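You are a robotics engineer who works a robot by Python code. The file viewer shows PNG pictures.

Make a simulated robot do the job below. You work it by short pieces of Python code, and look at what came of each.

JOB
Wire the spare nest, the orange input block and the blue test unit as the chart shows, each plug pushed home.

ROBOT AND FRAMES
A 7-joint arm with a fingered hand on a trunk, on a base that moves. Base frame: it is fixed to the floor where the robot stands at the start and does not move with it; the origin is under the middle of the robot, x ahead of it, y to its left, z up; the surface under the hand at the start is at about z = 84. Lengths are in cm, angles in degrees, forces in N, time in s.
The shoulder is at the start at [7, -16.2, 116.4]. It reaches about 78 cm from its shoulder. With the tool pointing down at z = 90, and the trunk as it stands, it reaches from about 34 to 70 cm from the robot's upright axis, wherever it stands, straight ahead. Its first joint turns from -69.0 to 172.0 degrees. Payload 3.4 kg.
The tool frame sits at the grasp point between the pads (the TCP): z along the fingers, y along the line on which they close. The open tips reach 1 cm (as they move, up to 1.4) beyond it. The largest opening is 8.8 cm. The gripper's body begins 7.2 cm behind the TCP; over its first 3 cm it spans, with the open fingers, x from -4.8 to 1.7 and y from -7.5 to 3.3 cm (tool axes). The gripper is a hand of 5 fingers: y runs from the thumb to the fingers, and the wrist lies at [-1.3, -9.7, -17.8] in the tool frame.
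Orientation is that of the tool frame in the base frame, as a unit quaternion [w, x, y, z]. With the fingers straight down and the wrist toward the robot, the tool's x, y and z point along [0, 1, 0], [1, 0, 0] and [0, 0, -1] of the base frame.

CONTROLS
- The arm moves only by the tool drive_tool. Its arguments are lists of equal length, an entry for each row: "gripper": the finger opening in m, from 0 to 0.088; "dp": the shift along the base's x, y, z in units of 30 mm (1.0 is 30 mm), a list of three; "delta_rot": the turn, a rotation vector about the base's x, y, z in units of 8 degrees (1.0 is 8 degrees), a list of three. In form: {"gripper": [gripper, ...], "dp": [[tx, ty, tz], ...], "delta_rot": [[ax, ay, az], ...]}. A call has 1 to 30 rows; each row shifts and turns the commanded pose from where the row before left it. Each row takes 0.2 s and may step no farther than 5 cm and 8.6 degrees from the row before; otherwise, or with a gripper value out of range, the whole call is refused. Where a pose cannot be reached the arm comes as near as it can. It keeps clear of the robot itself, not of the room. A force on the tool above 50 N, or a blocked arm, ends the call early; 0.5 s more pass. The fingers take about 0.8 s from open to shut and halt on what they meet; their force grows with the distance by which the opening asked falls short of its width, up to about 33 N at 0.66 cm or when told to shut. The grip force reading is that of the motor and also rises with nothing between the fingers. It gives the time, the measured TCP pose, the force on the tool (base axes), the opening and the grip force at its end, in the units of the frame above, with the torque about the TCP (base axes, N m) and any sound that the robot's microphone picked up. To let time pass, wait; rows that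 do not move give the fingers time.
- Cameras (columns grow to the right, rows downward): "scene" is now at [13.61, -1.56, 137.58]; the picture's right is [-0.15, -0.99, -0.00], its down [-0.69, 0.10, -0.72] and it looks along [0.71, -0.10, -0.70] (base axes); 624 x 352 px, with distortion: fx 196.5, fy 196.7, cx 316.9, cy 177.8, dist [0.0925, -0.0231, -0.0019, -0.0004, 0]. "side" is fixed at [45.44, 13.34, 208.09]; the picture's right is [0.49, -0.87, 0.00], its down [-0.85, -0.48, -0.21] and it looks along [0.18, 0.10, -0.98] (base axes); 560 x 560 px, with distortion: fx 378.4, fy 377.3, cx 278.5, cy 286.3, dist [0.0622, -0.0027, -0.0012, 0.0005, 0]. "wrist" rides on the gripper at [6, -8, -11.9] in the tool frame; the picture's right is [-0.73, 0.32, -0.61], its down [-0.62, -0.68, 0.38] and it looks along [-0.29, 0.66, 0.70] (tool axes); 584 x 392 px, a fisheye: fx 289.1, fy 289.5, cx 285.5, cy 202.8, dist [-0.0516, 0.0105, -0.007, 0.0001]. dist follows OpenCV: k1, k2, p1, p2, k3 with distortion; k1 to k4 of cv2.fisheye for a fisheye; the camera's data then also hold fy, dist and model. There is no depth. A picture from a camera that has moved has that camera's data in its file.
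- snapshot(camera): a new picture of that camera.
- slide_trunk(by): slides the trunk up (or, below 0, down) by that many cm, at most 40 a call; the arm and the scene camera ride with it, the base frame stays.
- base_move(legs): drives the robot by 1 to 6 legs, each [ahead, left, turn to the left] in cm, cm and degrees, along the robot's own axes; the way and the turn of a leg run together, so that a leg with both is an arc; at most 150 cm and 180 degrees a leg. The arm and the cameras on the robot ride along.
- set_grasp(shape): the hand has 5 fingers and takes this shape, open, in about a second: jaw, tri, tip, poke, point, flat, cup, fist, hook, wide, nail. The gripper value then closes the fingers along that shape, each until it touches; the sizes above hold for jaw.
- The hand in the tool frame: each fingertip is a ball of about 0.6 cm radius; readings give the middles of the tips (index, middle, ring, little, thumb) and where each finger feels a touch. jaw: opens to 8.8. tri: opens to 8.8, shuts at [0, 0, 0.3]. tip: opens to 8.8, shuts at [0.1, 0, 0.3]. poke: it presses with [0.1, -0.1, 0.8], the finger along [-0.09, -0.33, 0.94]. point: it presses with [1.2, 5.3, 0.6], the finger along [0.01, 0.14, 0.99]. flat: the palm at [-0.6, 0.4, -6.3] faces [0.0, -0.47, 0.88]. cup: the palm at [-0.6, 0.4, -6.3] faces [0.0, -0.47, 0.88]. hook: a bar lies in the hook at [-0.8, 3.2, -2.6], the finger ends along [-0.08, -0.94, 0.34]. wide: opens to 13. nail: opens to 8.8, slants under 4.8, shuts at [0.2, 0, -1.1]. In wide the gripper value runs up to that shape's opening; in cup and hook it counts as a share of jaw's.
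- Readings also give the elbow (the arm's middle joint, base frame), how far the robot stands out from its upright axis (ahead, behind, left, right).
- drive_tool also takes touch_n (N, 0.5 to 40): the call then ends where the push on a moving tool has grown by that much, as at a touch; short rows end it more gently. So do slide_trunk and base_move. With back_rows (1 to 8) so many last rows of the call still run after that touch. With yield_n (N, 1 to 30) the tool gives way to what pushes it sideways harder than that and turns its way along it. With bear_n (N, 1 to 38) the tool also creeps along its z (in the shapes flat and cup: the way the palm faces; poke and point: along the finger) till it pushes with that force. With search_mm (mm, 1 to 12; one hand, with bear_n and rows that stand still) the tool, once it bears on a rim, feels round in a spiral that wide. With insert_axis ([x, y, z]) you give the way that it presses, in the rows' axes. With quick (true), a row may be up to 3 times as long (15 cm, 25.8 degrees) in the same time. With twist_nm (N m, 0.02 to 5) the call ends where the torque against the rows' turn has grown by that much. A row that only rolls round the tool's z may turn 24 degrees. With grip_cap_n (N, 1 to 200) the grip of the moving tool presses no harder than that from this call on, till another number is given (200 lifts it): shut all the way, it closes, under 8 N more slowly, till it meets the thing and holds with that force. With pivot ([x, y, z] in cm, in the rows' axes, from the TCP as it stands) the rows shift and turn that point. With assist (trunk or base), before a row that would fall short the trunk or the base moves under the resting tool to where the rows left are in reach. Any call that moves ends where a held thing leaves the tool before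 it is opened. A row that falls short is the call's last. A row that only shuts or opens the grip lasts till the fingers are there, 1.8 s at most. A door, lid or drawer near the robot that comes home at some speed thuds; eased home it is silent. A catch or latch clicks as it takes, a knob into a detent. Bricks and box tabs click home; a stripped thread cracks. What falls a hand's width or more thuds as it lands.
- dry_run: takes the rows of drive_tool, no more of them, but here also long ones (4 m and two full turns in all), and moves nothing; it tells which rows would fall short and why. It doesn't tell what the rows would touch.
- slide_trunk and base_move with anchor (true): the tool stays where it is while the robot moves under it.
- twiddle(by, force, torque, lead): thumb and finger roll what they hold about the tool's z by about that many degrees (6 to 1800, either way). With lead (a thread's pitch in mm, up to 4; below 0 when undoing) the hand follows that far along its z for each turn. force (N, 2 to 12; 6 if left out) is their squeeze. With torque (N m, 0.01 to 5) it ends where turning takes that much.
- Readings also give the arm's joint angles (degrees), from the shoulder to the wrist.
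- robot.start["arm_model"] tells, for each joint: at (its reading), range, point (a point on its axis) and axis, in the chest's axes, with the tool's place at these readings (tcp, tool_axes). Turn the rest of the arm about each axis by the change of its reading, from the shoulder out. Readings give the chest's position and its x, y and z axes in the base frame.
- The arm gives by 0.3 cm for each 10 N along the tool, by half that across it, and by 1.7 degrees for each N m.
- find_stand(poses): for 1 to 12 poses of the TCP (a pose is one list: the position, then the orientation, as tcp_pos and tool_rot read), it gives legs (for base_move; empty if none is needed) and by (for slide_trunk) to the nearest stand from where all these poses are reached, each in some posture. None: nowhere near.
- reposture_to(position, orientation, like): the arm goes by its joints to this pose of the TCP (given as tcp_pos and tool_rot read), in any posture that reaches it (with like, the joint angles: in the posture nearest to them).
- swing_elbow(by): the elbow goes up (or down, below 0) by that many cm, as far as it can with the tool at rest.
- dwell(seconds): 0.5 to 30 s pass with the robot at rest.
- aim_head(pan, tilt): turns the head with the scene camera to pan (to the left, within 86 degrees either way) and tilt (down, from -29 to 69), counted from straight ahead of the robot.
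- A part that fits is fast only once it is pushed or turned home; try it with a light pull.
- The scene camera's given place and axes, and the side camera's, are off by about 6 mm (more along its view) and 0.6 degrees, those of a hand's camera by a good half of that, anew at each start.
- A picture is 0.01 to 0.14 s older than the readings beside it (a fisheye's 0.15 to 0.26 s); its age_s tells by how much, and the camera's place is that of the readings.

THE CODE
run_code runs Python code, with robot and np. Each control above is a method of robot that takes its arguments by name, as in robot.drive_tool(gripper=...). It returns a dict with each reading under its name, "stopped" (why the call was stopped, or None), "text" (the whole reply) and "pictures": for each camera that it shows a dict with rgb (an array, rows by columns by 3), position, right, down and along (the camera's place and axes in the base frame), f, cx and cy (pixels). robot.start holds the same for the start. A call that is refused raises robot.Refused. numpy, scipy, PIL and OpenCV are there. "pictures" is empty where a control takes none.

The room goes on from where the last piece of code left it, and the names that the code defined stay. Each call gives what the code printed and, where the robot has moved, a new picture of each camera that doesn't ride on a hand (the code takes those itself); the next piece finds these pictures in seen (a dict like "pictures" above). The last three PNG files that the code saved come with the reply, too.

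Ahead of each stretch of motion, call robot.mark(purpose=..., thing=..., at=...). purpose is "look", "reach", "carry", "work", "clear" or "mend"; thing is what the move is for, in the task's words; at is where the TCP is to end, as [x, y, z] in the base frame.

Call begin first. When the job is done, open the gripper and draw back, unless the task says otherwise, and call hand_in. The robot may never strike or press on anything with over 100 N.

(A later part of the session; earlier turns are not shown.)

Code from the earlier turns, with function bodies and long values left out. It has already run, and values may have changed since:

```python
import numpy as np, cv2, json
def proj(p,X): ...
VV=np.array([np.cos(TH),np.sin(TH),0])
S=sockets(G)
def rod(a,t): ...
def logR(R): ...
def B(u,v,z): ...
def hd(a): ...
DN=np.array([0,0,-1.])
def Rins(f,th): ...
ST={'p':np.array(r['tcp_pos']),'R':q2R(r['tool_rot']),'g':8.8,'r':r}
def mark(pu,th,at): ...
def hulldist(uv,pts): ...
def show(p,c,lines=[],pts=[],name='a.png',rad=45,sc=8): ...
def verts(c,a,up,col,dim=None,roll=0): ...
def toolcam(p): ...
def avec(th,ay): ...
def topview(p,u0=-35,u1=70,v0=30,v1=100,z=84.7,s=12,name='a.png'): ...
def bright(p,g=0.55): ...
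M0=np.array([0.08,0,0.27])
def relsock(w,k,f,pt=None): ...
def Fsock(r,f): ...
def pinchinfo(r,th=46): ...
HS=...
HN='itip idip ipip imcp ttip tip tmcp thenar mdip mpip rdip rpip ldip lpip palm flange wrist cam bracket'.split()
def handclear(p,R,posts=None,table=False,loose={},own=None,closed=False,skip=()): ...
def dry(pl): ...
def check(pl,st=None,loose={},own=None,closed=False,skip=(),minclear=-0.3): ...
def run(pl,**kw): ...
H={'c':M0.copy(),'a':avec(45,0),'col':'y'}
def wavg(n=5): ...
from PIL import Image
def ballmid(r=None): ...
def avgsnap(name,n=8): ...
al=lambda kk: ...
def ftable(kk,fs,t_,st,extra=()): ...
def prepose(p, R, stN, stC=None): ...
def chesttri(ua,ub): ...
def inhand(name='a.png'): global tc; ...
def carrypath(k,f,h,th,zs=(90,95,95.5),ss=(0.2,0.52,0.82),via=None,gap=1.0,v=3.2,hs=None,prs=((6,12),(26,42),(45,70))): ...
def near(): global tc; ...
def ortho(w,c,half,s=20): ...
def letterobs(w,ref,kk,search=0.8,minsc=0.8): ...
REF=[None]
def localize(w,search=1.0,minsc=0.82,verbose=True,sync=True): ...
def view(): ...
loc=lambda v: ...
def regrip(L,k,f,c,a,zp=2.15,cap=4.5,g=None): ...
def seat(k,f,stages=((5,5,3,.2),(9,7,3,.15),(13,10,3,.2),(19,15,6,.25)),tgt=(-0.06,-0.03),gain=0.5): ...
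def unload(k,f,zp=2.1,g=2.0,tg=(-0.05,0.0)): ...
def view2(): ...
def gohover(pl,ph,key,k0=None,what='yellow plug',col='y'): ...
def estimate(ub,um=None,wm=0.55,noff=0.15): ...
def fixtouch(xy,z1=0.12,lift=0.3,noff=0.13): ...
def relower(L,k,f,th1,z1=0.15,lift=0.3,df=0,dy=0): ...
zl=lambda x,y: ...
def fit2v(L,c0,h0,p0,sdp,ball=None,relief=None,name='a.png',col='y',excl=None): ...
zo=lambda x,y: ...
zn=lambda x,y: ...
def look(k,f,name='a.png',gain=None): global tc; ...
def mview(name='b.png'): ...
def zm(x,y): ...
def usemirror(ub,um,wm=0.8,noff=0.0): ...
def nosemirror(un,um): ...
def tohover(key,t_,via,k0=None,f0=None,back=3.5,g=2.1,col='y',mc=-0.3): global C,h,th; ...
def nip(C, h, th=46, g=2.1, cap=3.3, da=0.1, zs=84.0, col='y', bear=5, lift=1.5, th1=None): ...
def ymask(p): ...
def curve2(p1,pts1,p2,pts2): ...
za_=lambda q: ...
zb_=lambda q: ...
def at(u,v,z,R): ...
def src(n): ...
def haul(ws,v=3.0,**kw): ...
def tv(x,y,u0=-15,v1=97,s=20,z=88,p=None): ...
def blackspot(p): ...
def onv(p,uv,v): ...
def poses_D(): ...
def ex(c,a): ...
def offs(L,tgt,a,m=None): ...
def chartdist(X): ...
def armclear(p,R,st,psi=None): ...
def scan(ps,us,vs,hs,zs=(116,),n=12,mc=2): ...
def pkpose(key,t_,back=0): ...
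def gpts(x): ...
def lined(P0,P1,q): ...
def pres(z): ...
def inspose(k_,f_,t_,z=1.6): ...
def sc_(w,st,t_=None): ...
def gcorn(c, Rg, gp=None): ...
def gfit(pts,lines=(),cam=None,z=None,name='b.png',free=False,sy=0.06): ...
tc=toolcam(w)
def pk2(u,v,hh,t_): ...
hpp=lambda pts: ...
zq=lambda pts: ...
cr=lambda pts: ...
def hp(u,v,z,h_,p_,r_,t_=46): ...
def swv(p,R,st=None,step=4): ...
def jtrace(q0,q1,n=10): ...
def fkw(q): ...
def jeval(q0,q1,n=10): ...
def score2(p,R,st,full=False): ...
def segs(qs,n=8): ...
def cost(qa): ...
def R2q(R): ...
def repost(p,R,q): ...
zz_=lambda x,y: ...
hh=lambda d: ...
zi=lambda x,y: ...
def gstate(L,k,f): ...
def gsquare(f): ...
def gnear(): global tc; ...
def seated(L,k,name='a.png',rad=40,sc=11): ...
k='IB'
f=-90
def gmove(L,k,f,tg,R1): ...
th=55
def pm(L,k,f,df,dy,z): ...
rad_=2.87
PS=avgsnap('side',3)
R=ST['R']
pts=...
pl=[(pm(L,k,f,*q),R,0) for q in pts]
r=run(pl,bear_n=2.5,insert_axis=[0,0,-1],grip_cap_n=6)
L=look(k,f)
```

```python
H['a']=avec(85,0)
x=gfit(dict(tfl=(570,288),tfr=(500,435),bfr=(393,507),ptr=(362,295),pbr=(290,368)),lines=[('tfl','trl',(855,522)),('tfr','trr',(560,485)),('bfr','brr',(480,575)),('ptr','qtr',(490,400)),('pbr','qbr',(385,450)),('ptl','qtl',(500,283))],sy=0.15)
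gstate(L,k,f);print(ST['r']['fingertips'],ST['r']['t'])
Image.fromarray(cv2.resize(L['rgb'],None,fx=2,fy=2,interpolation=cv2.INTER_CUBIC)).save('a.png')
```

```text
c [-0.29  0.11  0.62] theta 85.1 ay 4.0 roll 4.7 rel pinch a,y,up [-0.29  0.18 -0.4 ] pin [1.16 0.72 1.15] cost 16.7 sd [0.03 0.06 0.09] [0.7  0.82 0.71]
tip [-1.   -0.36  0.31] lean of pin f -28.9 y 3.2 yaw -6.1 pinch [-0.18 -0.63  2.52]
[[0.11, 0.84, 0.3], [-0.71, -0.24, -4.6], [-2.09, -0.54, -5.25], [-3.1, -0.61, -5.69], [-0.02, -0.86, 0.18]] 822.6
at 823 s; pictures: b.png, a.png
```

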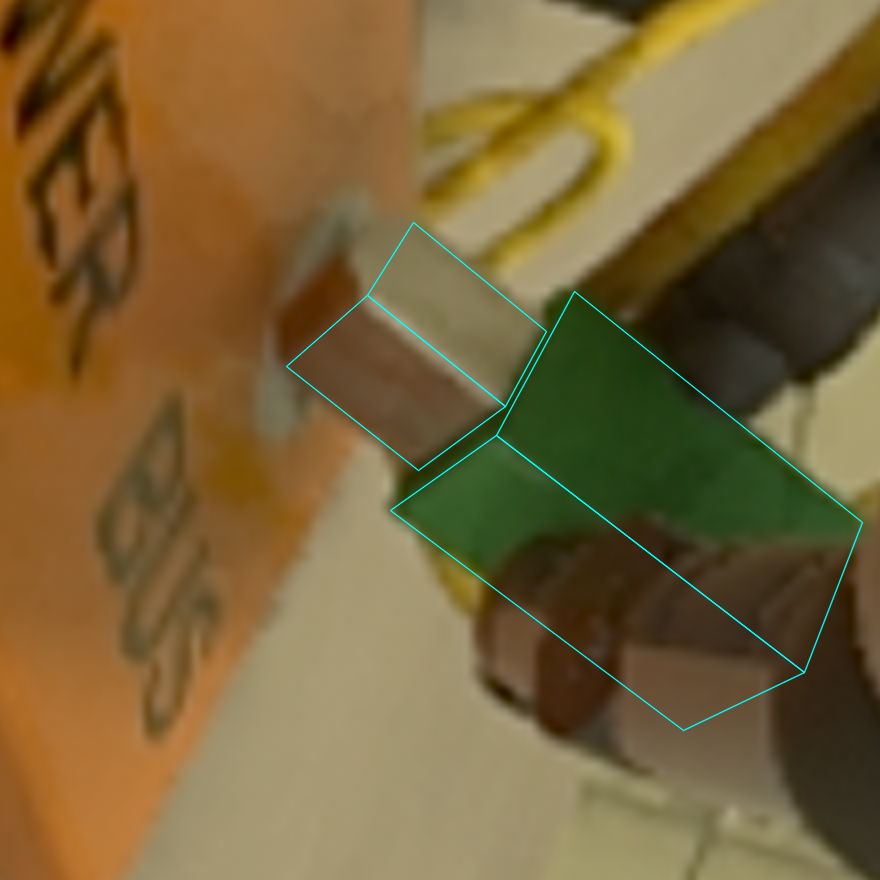

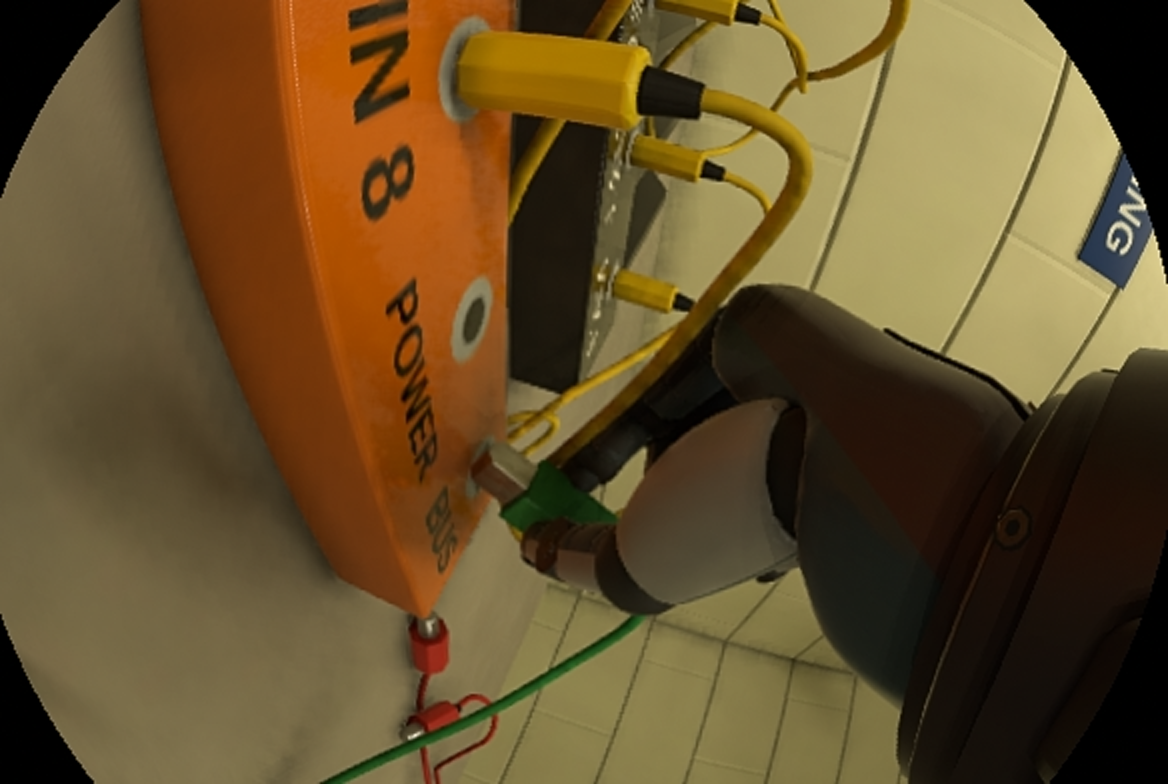

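```python
def prow(L,k,f,df,dy,z,dth,R0=None):
    R0=ST['R'] if R0 is None else R0;R=rod(hd(f+90),np.radians(-dth))@R0;b=ballmid();c=pm(L,k,f,df,dy,z)+ST['R']@b;return (c-R@b,R,0)
print([round(np.degrees(np.linalg.norm(logR(prow(L,k,f,0,0,2,14)[1]@Rins(f,t_).T)))) for t_ in (41,55,69)])
pl=[prow(L,k,f,*q) for q in [(-0.15,-0.4,2.65,0),(0.1,-0.17,2.6,0),(0.25,-0.15,2.42,3),(0.45,-0.15,2.33,9),(0.52,-0.15,2.2,13.5),(0.52,-0.15,2.02,14.5),(0.48,-0.15,1.92,14.5),(0.48,-0.15,1.92,14.5)]]
pl2=[prow(L,k,f,*q) for q in [(0.2,-0.15,1.92,14.5),(-0.1,-0.15,1.92,14),(-0.3,-0.15,1.92,13),(-0.3,-0.15,1.92,13)]]
print([handclear(p,R,table=True,closed=True) for p,R,_ in pl+pl2],dry(pl+pl2))
print([(n,np.round(q,1).tolist()) for n,q in zip(HN,HS)])
```

```text
[28, 14, 1]
[(1.9, 'itip/0'), (1.8, 'itip/0'), (1.7, 'itip/0'), (1.6, 'itip/0'), (1.1, 'cam/1'), (1.0, 'cam/1'), (1.0, 'cam/1'), (1.0, 'cam/1'), (0.9, 'palm/13'), (0.8, 'palm/13'), (0.8, 'palm/13'), (0.8, 'palm/13')] True
[('itip', [0.0, 2.2, 0.3, 0.7]), ('idip', [0.2, 2.9, -1.3, 0.8]), ('ipip', [0.5, 3.3, -3.2, 0.9]), ('imcp', [0.9, 2.3, -6.0, 1.1]), ('ttip', [0.0, -2.2, 0.2, 0.7]), ('tip', [0.2, -2.9, -1.6, 0.8]), ('tmcp', [0.3, -3.2, -4.0, 1.1]), ('thenar', [0.2, -3.2, -7.0, 1.7]), ('mdip', [-0.9, 0.5, -2.9, 0.8]), ('mpip', [-0.8, 2.2, -3.2, 0.8]), ('rdip', [-2.2, 0.3, -3.5, 0.8]), ('rpip', [-2.3, 2.0, -3.6, 0.8]), ('ldip', [-3.3, 0.2, -4.3, 0.7]), ('lpip', [-3.7, 1.6, -4.3, 0.7]), ('palm', [-1.3, -1.0, -8.5, 3.3]), ('flange', [-1.3, -5.5, -12.3, 4.0]), ('wrist', [-1.3, -9.7, -17.8, 4.5]), ('cam', [6.4, -8.8, -12.7, 2.1]), ('bracket', [3.8, -7.5, -13.0, 1.0])]
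at 823 s; pictures: scene, side
```

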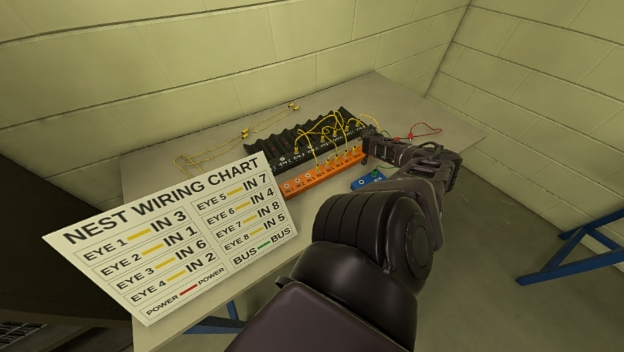

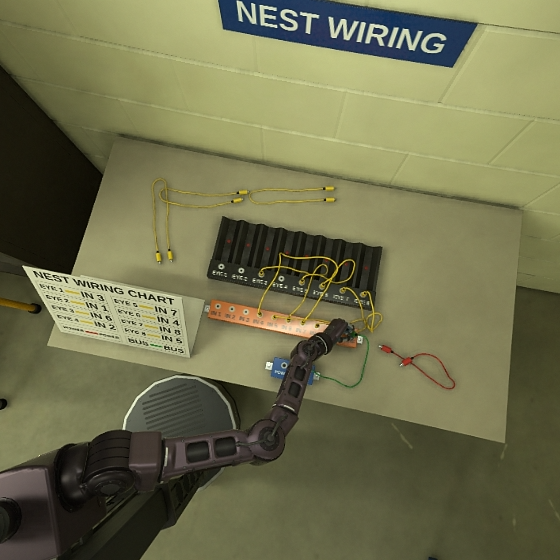

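```python
pl=[prow(L,k,f,*q) for q in [(-0.15,-0.4,2.65,0),(0.1,-0.17,2.6,0),(0.2,-0.15,2.45,3),(0.35,-0.15,2.38,7),(0.48,-0.15,2.33,11),(0.52,-0.15,2.25,14),(0.52,-0.15,2.08,14.5),(0.48,-0.15,1.94,14.5),(0.48,-0.15,1.94,14.5)]]
r=run(pl,grip_cap_n=6);F=Fsock(r,f);print('F',F)
if F[2]<1.8:
    r=run(pl2,grip_cap_n=6);print('F',Fsock(r,f))
L=look(k,f);print(relsock(L,k,f,ballmid()))
```

```text
t 824.9 uvz [21.38 61.86 89.12] err [-0.   -0.44  0.08] [-0.39 -0.21  0.11] F [1.5, -1.0, 3.1] open 0.71 6.1 q [-26.  53.  18.  56. -32. -37.  37.] stop None
   | touch: [[0.05, 0.86, 0.36], -, -, -, [-0.12, -0.81, 0.15]]
   | joints allow a turn about the tool's z of: [40.0, -80.0]
F [1.4  1.14 3.1 ]
   index centre f 0.01 y 0.84 a 0.04 contact-centre f 0.08 y 0.02 a -0.01
   thumb centre f 0.10 y -0.83 a -0.11 contact-centre f -0.09 y 0.02 a -0.12
no rings
[ 0.87 -0.16  2.05]
at 825 s; pictures: scene, side, a.png
```

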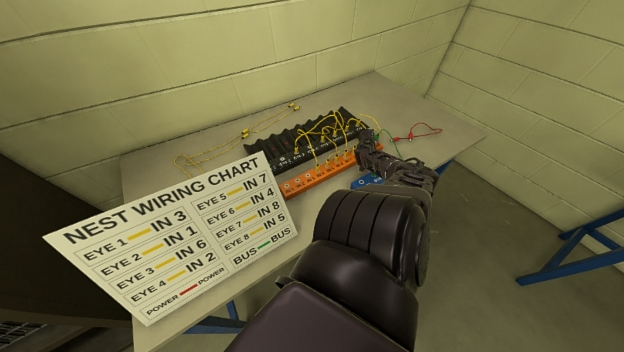

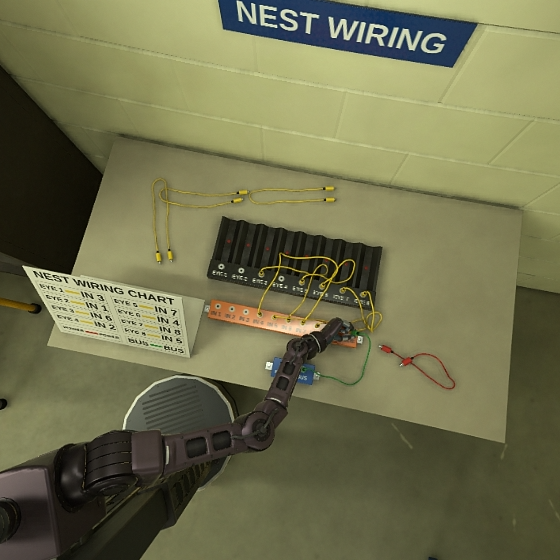

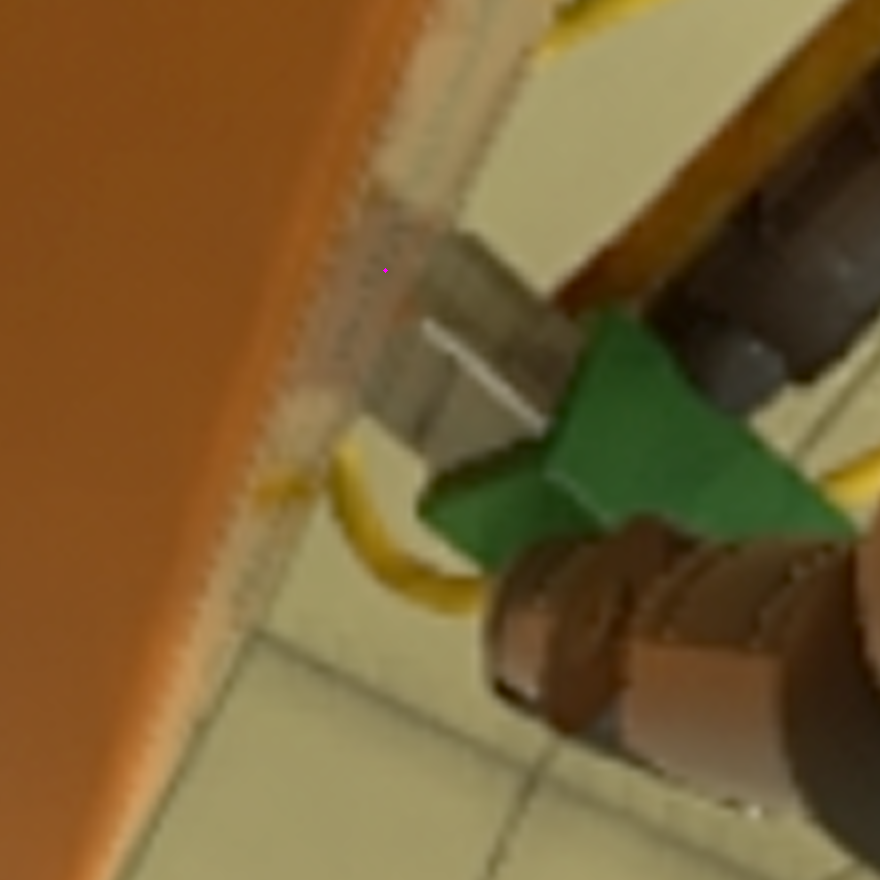

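```python
def shifted(w,d):
    q=dict(w);q['t']=w['t']+d;q['position']=w['position']+d;return q
L0=L;L=shifted(L0,B(-0.29,0.03,-0.17));ST['p'],ST['R']=L['t'].copy(),L['Rt'].copy()
H['a']=avec(95,0)
x=gfit(dict(tfl=(614,305),tfr=(545,470),bfr=(420,510),ptr=(425,320)),lines=[('tfl','trl',(850,522)),('tfr','trr',(600,522)),('bfr','brr',(490,572)),('ptr','qtr',(540,422)),('pbr','qbr',(415,452)),('ptl','qtl',(520,275))],sy=0.08)
gstate(L,k,f);print({q:relsock(L,k,f,v).round(2) for q,v in gcorn(H['c'],H['Rg']).items() if q[0]=='p'})
hole=[S[k]+B(a,b,0) for a,b in ((-.65,.5),(-.65,-.42),(.65,-.42),(.65,.5))]
edge=[B(a,b,86.97) for a,b in ((17,58.2),(20,58.2),(23.2,58.2),(23.2,64.3),(20,64.3),(17,64.3))]
show(bright(L,0.6),S[k]+[0,0,0.6],[proj(L,hole),proj(L,edge)],[],'a.png',rad=40,sc=11)
Image.fromarray(cv2.resize(L['rgb'],None,fx=2,fy=2,interpolation=cv2.INTER_CUBIC)).save('c.png')
```

```text
c [-0.4   0.08  0.52] theta 95.4 ay 0.5 roll 0.5 rel pinch a,y,up [-0.44  0.08 -0.18] pin [1.16 0.72 1.16] cost 13.6 sd [0.04 0.05 0.08] [0.68 0.89 0.74]
tip [-0.21 -0.06 -0.17] lean of pin f -24.9 y -0.2 yaw -0.7 pinch [ 0.58 -0.13  1.88]
{'ptl': array([-0.66,  0.3 ,  0.2 ]), 'ptr': array([-0.67, -0.41,  0.21]), 'pbl': array([ 0.37,  0.29, -0.3 ]), 'pbr': array([ 0.36, -0.42, -0.29])}
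at 825 s; pictures: b.png, a.png, c.png
```

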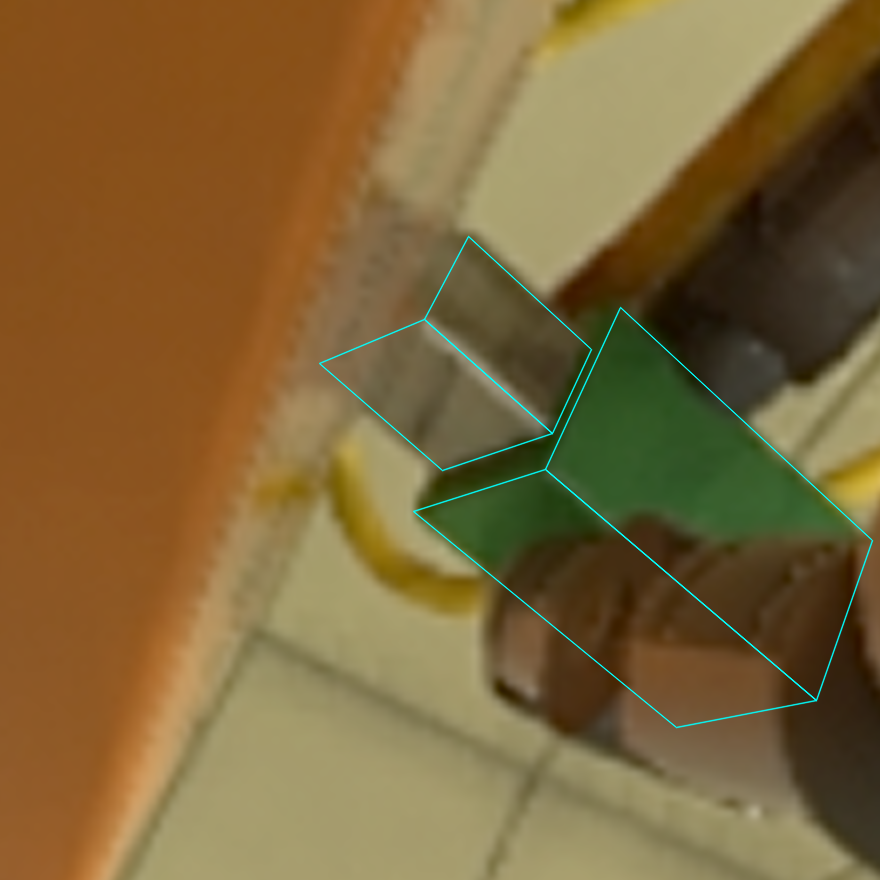

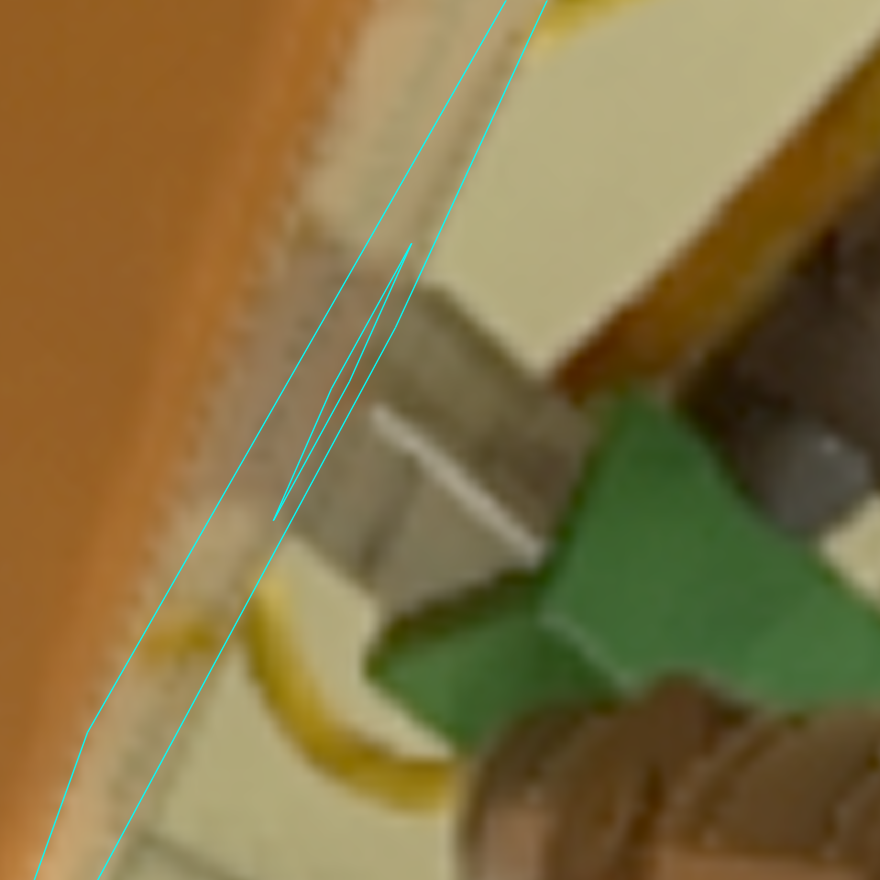

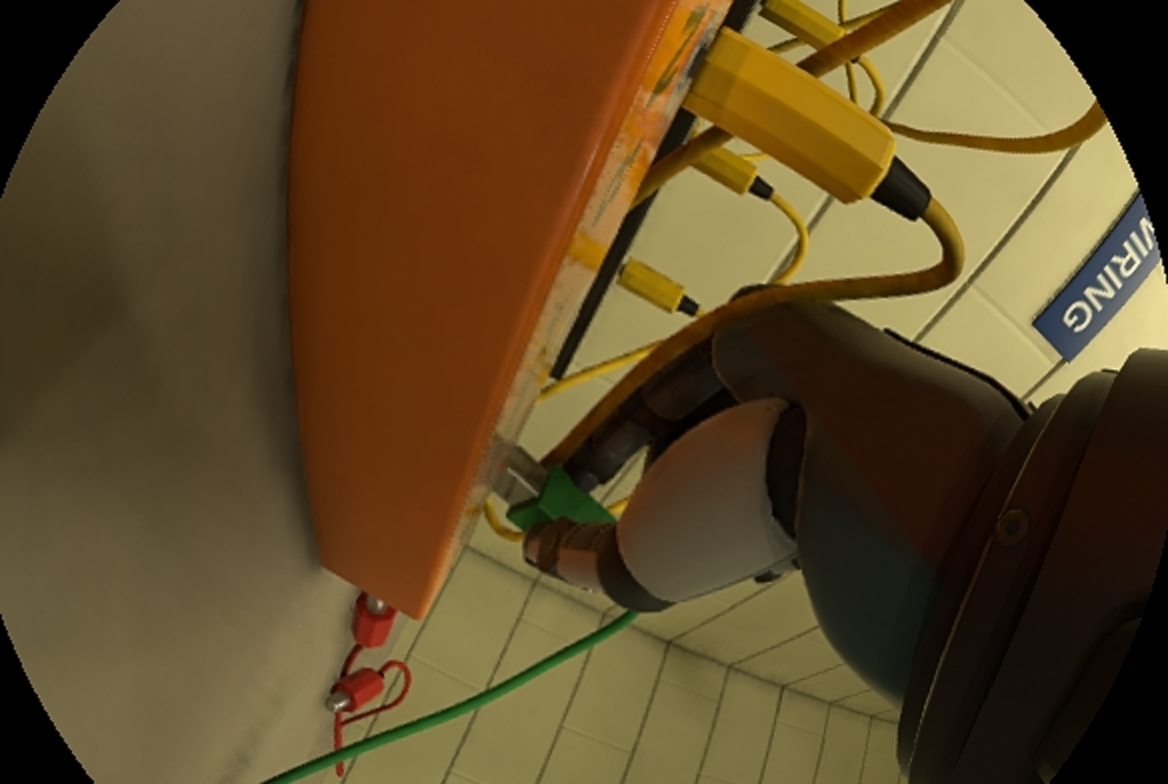

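```python
pts=[(0.85,-0.15,2.4),(1.2,-0.3,2.85),(2.2,-0.5,2.9),(3.5,-0.6,2.85),(4.5,-0.6,2.5),(4.9,-0.6,1.8),(4.8,-0.6,1.35),(4.3,-0.6,1.35),(3.7,-0.6,1.55),(3.1,-0.6,1.7),(2.5,-0.5,1.75),(1.9,-0.35,1.85),(1.4,-0.2,2.0),(0.9,-0.1,2.07),(0.5,-0.07,2.08),(0.5,-0.07,2.08)]
pl=[prow(L,k,f,*q,0) for q in pts];print([handclear(p,R,table=True,closed=True) for p,R,_ in pl]);check(pl,closed=True)
mark('mend','green plug into BUS on the orange block',pl[-1][0])
r=run(pl,grip_cap_n=5,touch_n=5);print('F',Fsock(r,f))
def look2(bias=(-0.29,0.03,-0.17)):
    global tc
    pinchinfo(ST['r'],th);L=shifted(wavg(4),B(*bias));tc=toolcam(L);show(bright(tc,0.75),M0+avec(46,0)*1.2,[],[proj(L,S[k])],'a.png',rad=55,sc=8)
    Image.fromarray(cv2.resize(L['rgb'],None,fx=2,fy=2,interpolation=cv2.INTER_CUBIC)).save('c.png');ST['p'],ST['R']=L['t'].copy(),L['Rt'].copy();print('pinch',relsock(L,k,f,ballmid()));return L
L=look2()
```

```text
[(1.0, 'cam/1'), (1.0, 'cam/1'), (0.9, 'cam/1'), (0.8, 'cam/1'), (0.6, 'cam/1'), (0.5, 'cam/1'), (0.5, 'cam/1'), (0.5, 'cam/1'), (0.5, 'cam/1'), (0.5, 'cam/1'), (0.6, 'cam/1'), (0.8, 'cam/1'), (0.9, 'cam/1'), (1.0, 'cam/1'), (1.1, 'cam/1'), (1.1, 'cam/1')]
n 16 min score 8.2 clear (0.5, 'cam/1') at row 5
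t 829.7 uvz [21.06 61.79 89.27] err [-0.21 -0.2   0.1 ] [ 0.02 -0.   -0.03] F [0.6, -0.4, 2.2] open 0.63 2.9 q [-26.  52.  19.  57. -32. -38.  35.] stop None
   | touch: [[0.14, 0.74, 0.33], -, -, -, [-0.18, -0.77, 0.14]]
   | joints allow a turn about the tool's z of: [50.0, -80.0]
F [0.56 0.46 2.2 ]
   index centre f 0.01 y 0.84 a 0.04 contact-centre f 0.01 y -0.10 a 0.04
   thumb centre f 0.05 y -1.04 a -0.22 contact-centre f -0.01 y 0.27 a -0.07
pinch [ 0.25 -0.38  2.07]
at 831 s; pictures: scene, side, a.png, c.png
```

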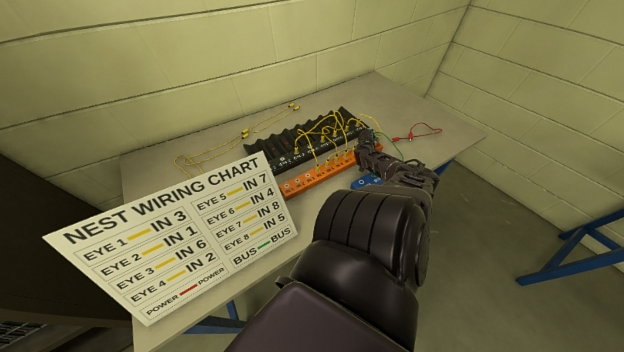

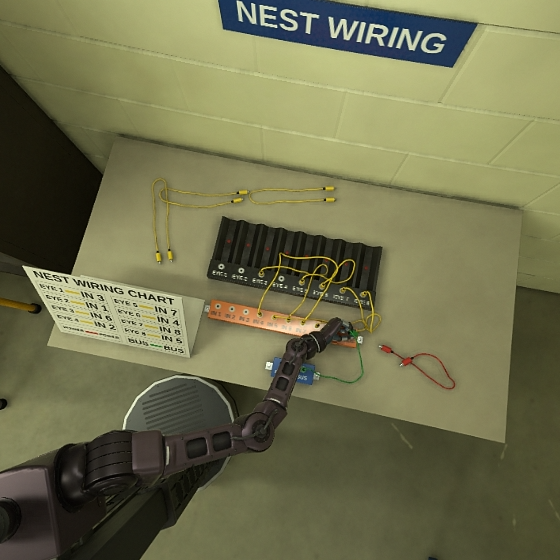

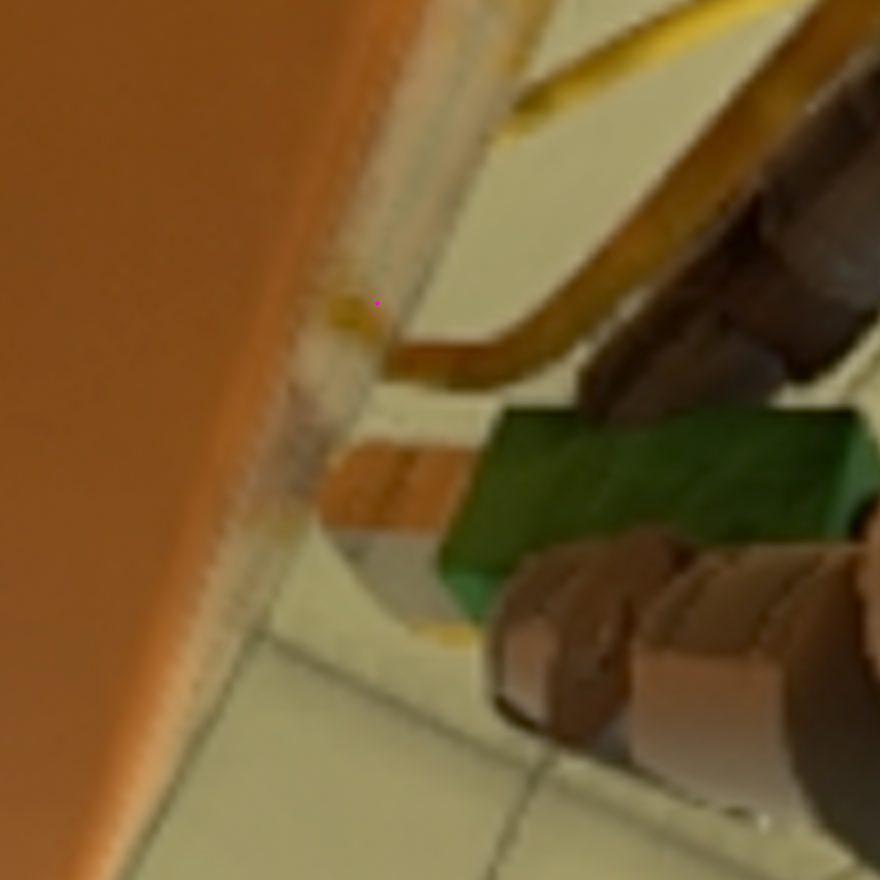

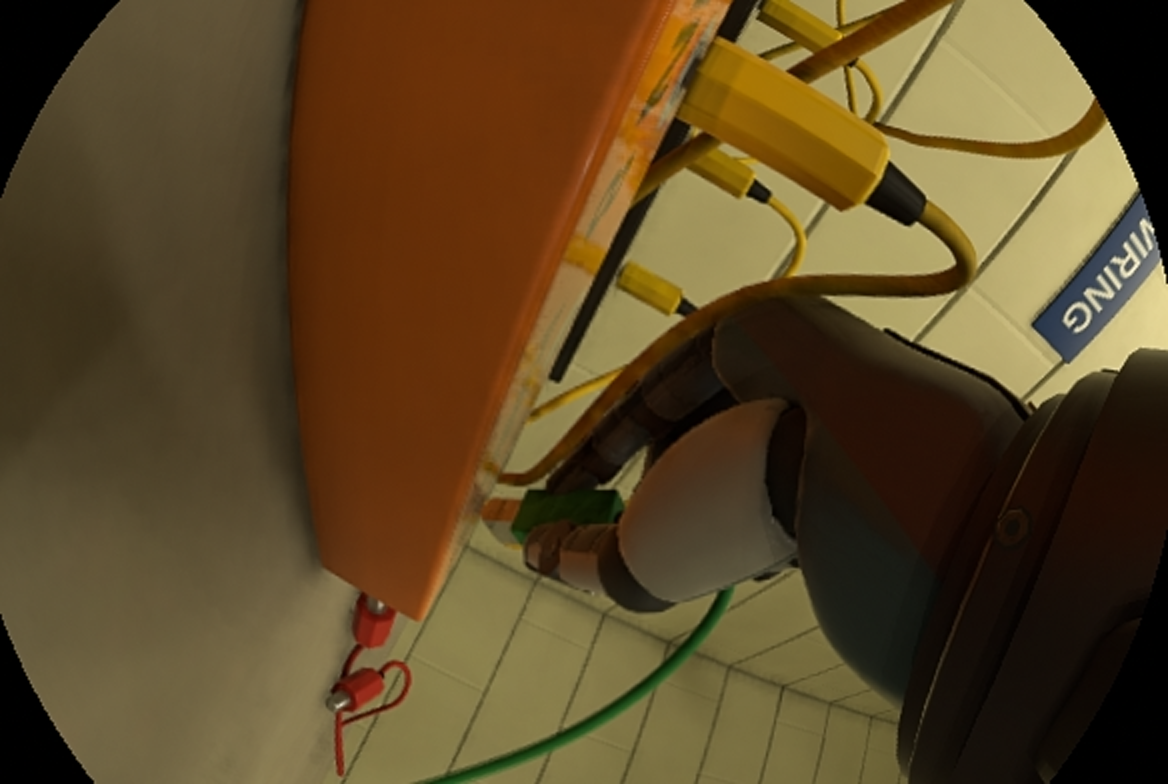

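```python
H['a']=avec(33,0)
x=gfit(dict(tfl=(505,407),trl=(855,408),tfr=(440,567),ptl=(362,443),ptr=(326,530)),lines=[('tfr','bfr',(475,618)),('ptr','qtr',(445,531)),('ptr','pbr',(385,605)),('trl','trr',(828,530))],sy=0.08)
gstate(L,k,f);print({q:relsock(L,k,f,v).round(2) for q,v in gcorn(H['c'],H['Rg']).items() if q[0]=='p'})
im=cv2.resize(bright(L,0.7)['rgb'],None,fx=3,fy=3,interpolation=cv2.INTER_CUBIC)
for q in ('I8','E7','E8'):
    V=proj(L,verts(S[q]+[0,0,1.35],DN,VV,'y'));cv2.polylines(im,[np.round((hulldist(V,np.zeros((1,2)))[1]+.5)*3-.5).astype(np.int32)],True,(0,255,255),1,cv2.LINE_AA)
for q in proj(L,[B(23.2,58.2,86.97),B(23.2,58.2,84)]): cv2.circle(im,tuple(np.round((q+.5)*3-.5).astype(int).tolist()),3,(255,0,255),-1)
Image.fromarray(im[:1000,400:1500]).save('a.png')
```

```text
c [-0.59 -0.05  0.3 ] theta 29.6 ay -2.2 roll -2.4 rel pinch a,y,up [-0.24  0.02 -0.53] pin [1.16 0.71 1.15] cost 6.9 sd [0.04 0.06 0.09] [0.75 0.71 0.88]
tip [ 2.19 -0.45  0.59] lean of pin f 36.8 y -2.9 yaw 0.4 pinch [ 0.25 -0.38  2.07]
{'ptl': array([ 1.66, -0.12,  0.3 ]), 'ptr': array([ 1.66, -0.83,  0.35]), 'pbl': array([ 2.54, -0.06,  1.04]), 'pbr': array([ 2.55, -0.77,  1.09])}
at 831 s; pictures: b.png, a.png
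```

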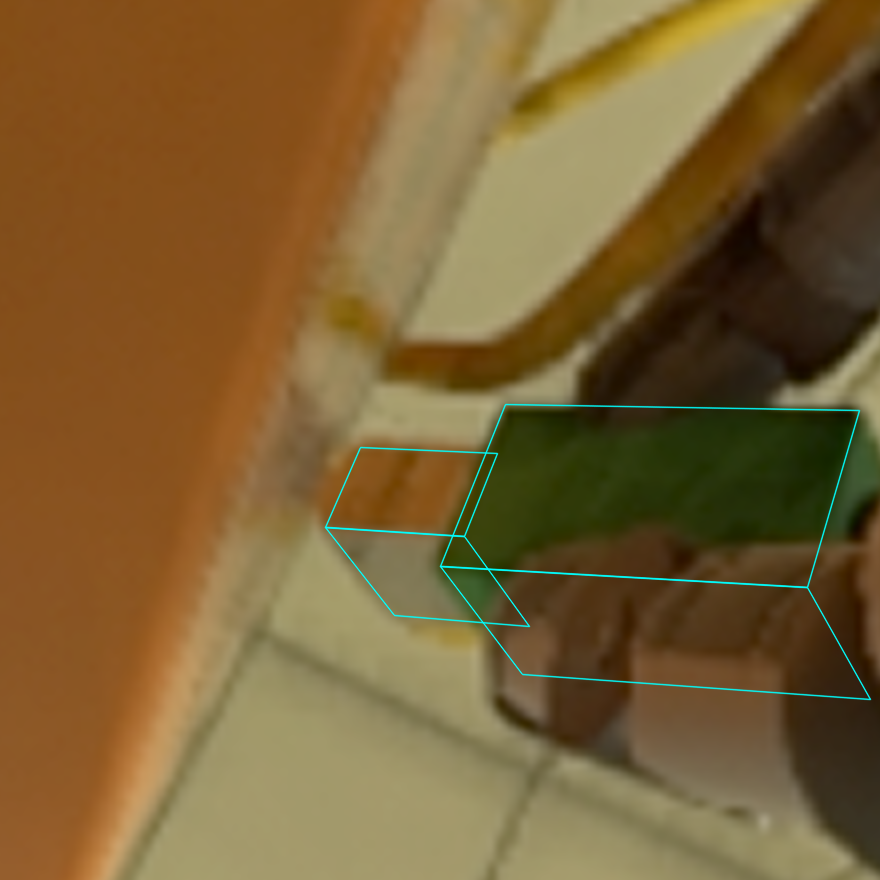

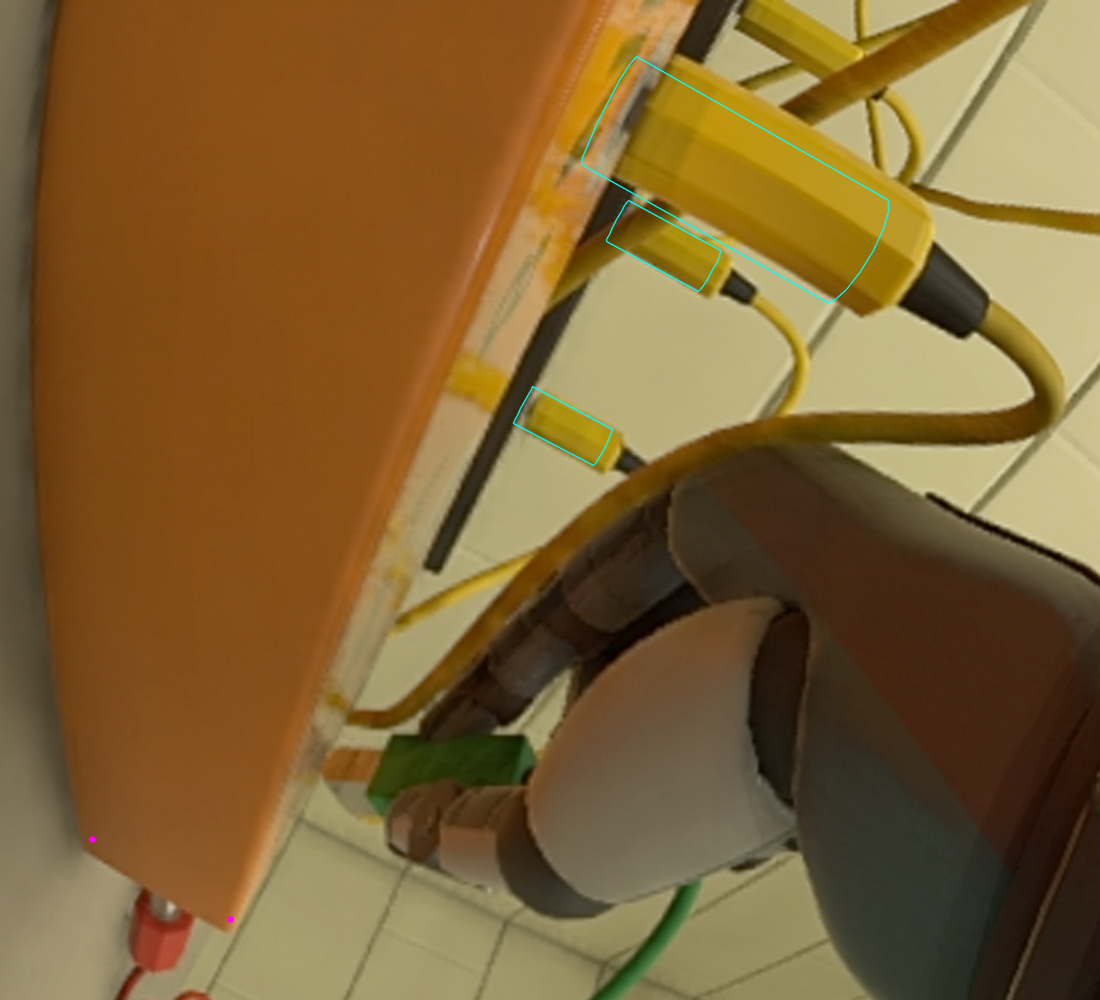

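```python
pts=[(0.1,-0.15,2.17),(-0.15,0.02,2.2),(-0.45,0.05,2.22),(-0.8,0.05,2.22),(-1.1,0.05,2.2),(-1.35,0.05,2.18),(-1.35,0.05,2.18),(-1.35,0.05,2.18),(-1.35,0.05,2.18)]
pl=[prow(L,k,f,*q,0) for q in pts];check(pl,closed=True)
r=run(pl,grip_cap_n=4);print('F',Fsock(r,f))
L=look2((-0.29,0.03,-0.37))
```

```text
n 9 min score 25.0 clear (0.0, 'palm/13') at row 5
t 832.5 uvz [19.48 62.32 89.41] err [ 0.15 -0.34  0.19] [ 0.01  0.14 -0.16] F [0.8, -0.4, -1.3] open 0.63 3.0 q [-26.  52.  19.  61. -31. -41.  33.] stop None
   | mean force: [0.22, -0.72, -0.5]
   | touch: [[0.11, 0.69, 0.38], -, -, -, [-0.09, -0.72, 0.26]]
   | joints allow a turn about the tool's z of: [50.0, -90.0]
F [ 0.75 -0.   -0.5 ]
   index centre f 0.01 y 0.84 a 0.04 contact-centre f 0.07 y -0.15 a 0.05
   thumb centre f 0.15 y -1.03 a -0.10 contact-centre f -0.06 y 0.31 a -0.04
pinch [-1.25  0.19  1.93]
at 833 s; pictures: scene, side, a.png, c.png
```

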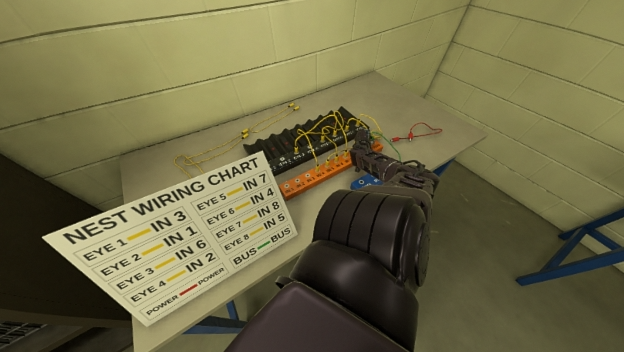

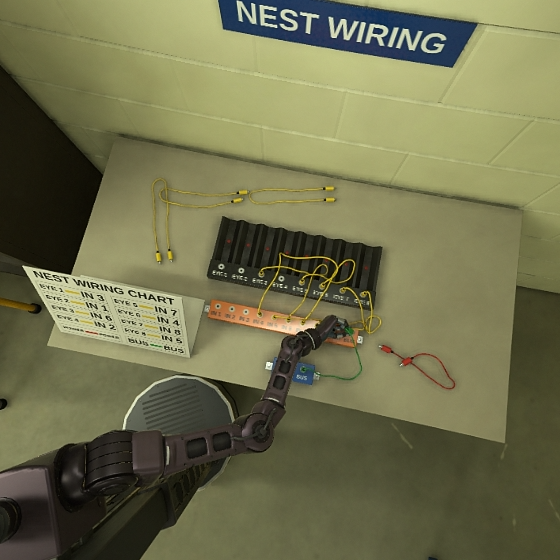

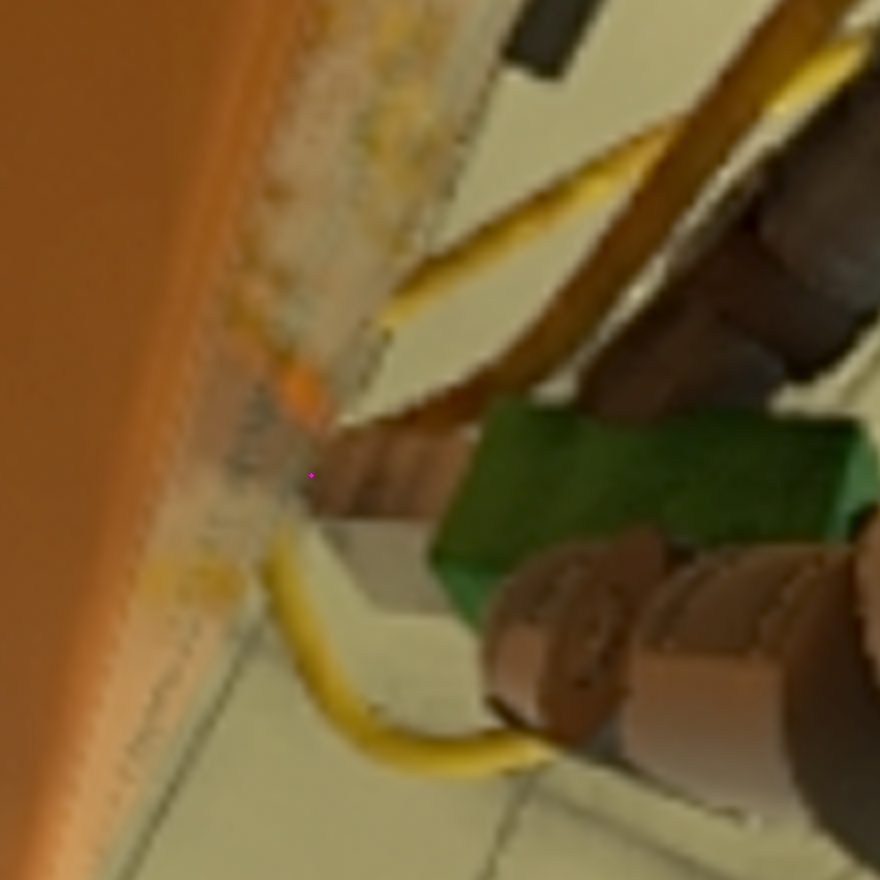

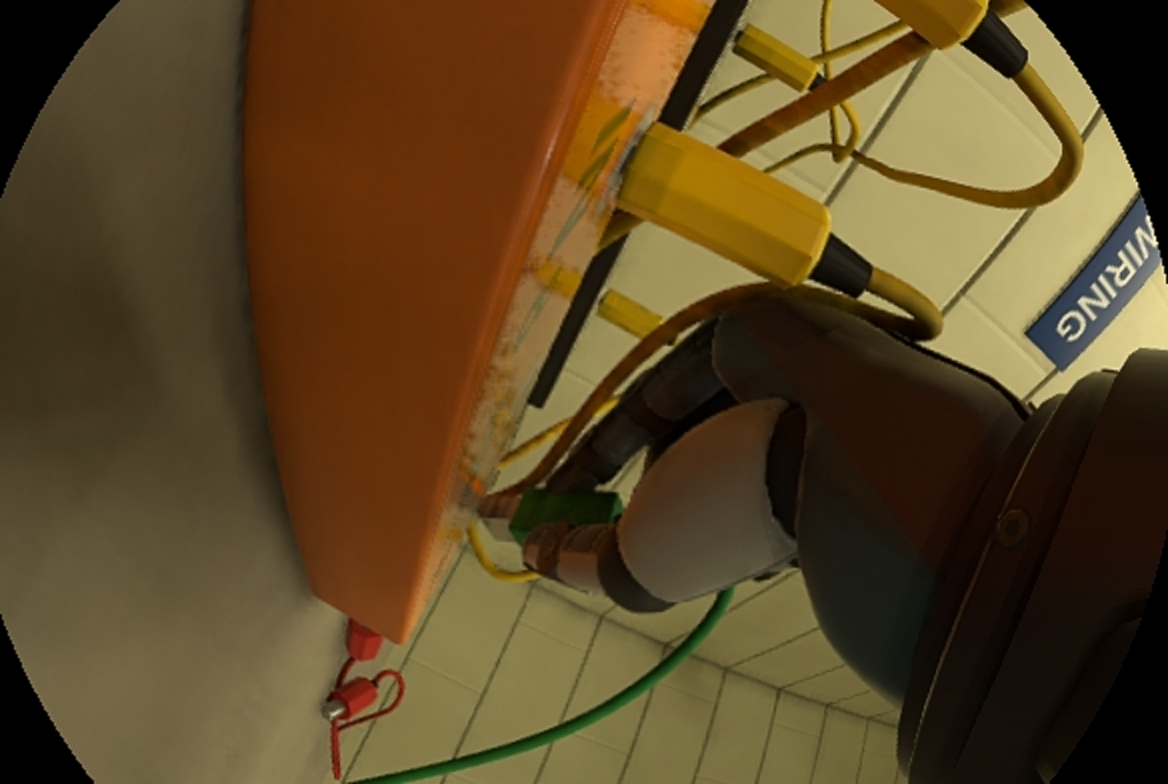

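```python
pl=[prow(L,k,f,*q) for q in [(-1.27,0.06,1.95,-2),(-1.3,0.03,1.96,-7),(-1.3,0.03,1.97,-12),(-1.3,0.03,1.98,-17),(-1.3,0.03,2.0,-21),(-1.3,0.03,2.0,-21),(-1.3,0.03,2.0,-21)]];check(pl,closed=True)
r=run(pl,grip_cap_n=4);print('F',Fsock(r,f));th=48;REF[0]=None
L=look(k,f);print(relsock(L,k,f,ballmid()))
```

```text
n 7 min score 25.0 clear (0.2, 'palm/13') at row 0
t 834.0 uvz [19.59 62.25 89.54] err [ 0.12 -0.41  0.36] [ 0.23 -0.04 -0.09] F [0.2, -0.7, -0.3] open 0.63 3.1 q [-40.  60.  25.  64.   7. -31.  25.] stop None
   | mean force: [-0.1, -0.1, -0.68]
   | touch: [[0.13, 0.65, 0.31], -, -, -, [-0.11, -0.79, 0.28]]
   | joints allow a turn about the tool's z of: [90.0, -20.0]
F [ 0.07 -0.13 -0.68]
   index centre f 0.00 y 0.84 a 0.04 contact-centre f -0.01 y -0.19 a 0.02
   thumb centre f 0.16 y -1.03 a -0.09 contact-centre f -0.02 y 0.24 a -0.05
rings ['IP'] letters 0 shift uvz [-0.21  0.07 -0.23] rot [-0. -0. -0.] rms px 0.03
[-1.12  0.15  2.18]
at 834 s; pictures: scene, side, a.png
```

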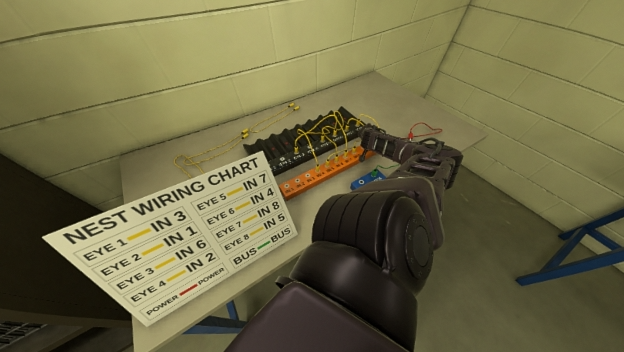

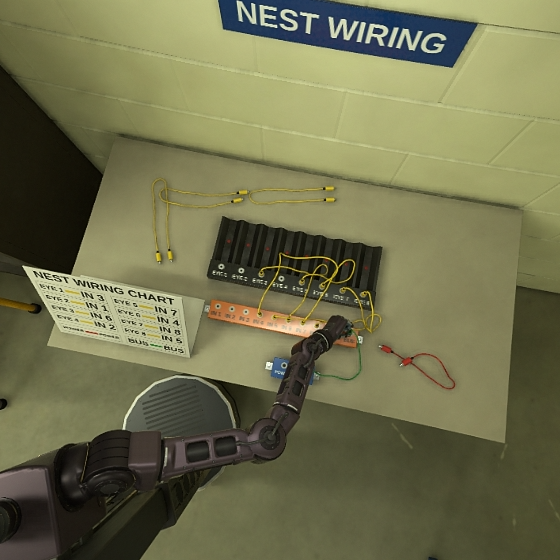

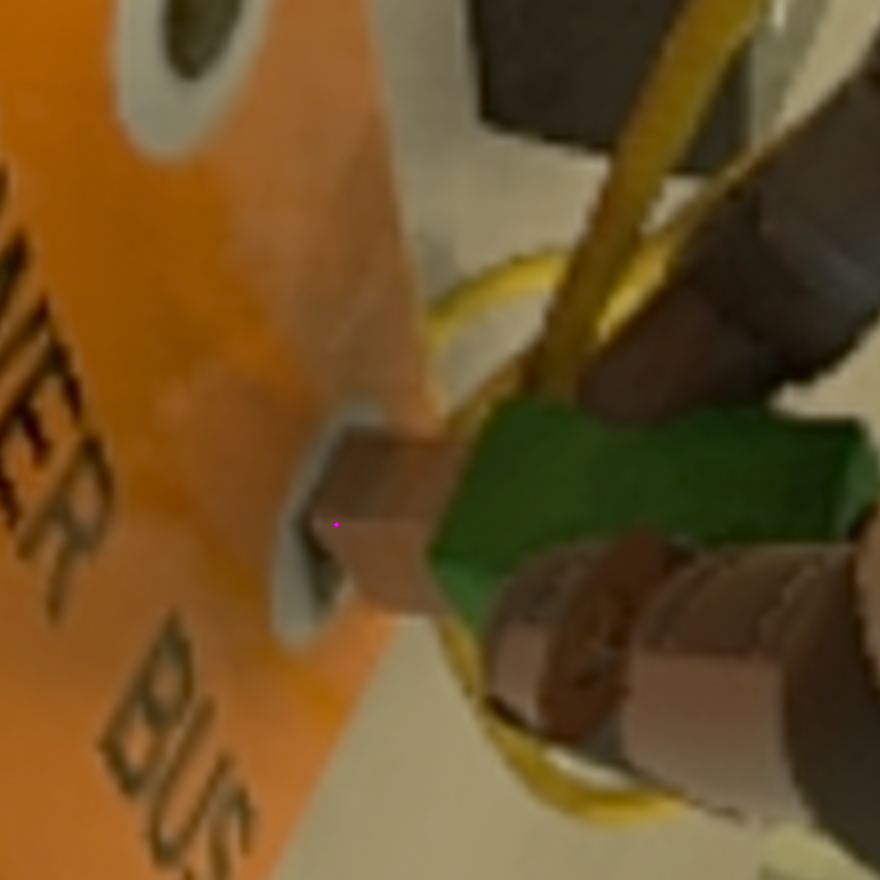

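```python
x=gfit(dict(tfl=(503,398),trl=(858,422),tfr=(430,558),ptr=(313,520),pbr=(370,605)),lines=[('tfr','bfr',(470,620)),('ptr','qtr',(435,522)),('ptl','qtl',(420,437)),('trl','trr',(835,530))],sy=0.08)
gstate(L,k,f);print({q:relsock(L,k,f,v).round(2) for q,v in gcorn(H['c'],H['Rg']).items() if q[0]=='p'})
L=gnear()
```

```text
c [-0.57 -0.07  0.35] theta 33.9 ay -2.4 roll -1.0 rel pinch a,y,up [-0.29  0.   -0.5 ] pin [1.16 0.71 1.15] cost 9.5 sd [0.04 0.05 0.08] [0.75 0.67 0.85]
tip [-0.05  0.03  0.04] lean of pin f 14.2 y -3.3 yaw 0.5 pinch [-1.12  0.15  2.18]
{'ptl': array([-0.65,  0.38,  0.02]), 'ptr': array([-0.64, -0.33,  0.06]), 'pbl': array([0.47, 0.41, 0.3 ]), 'pbr': array([ 0.47, -0.3 ,  0.34])}
rings ['IP'] letters 6 shift uvz [-0.21  0.07 -0.23] rot [-0.01 -0.   -0.  ] rms px 0.01
tip [-0.05  0.03  0.04] lean of pin f 14.2 y -3.3 yaw 0.5 pinch [-1.12  0.15  2.18]
at 834 s; pictures: a.png, b.png
```

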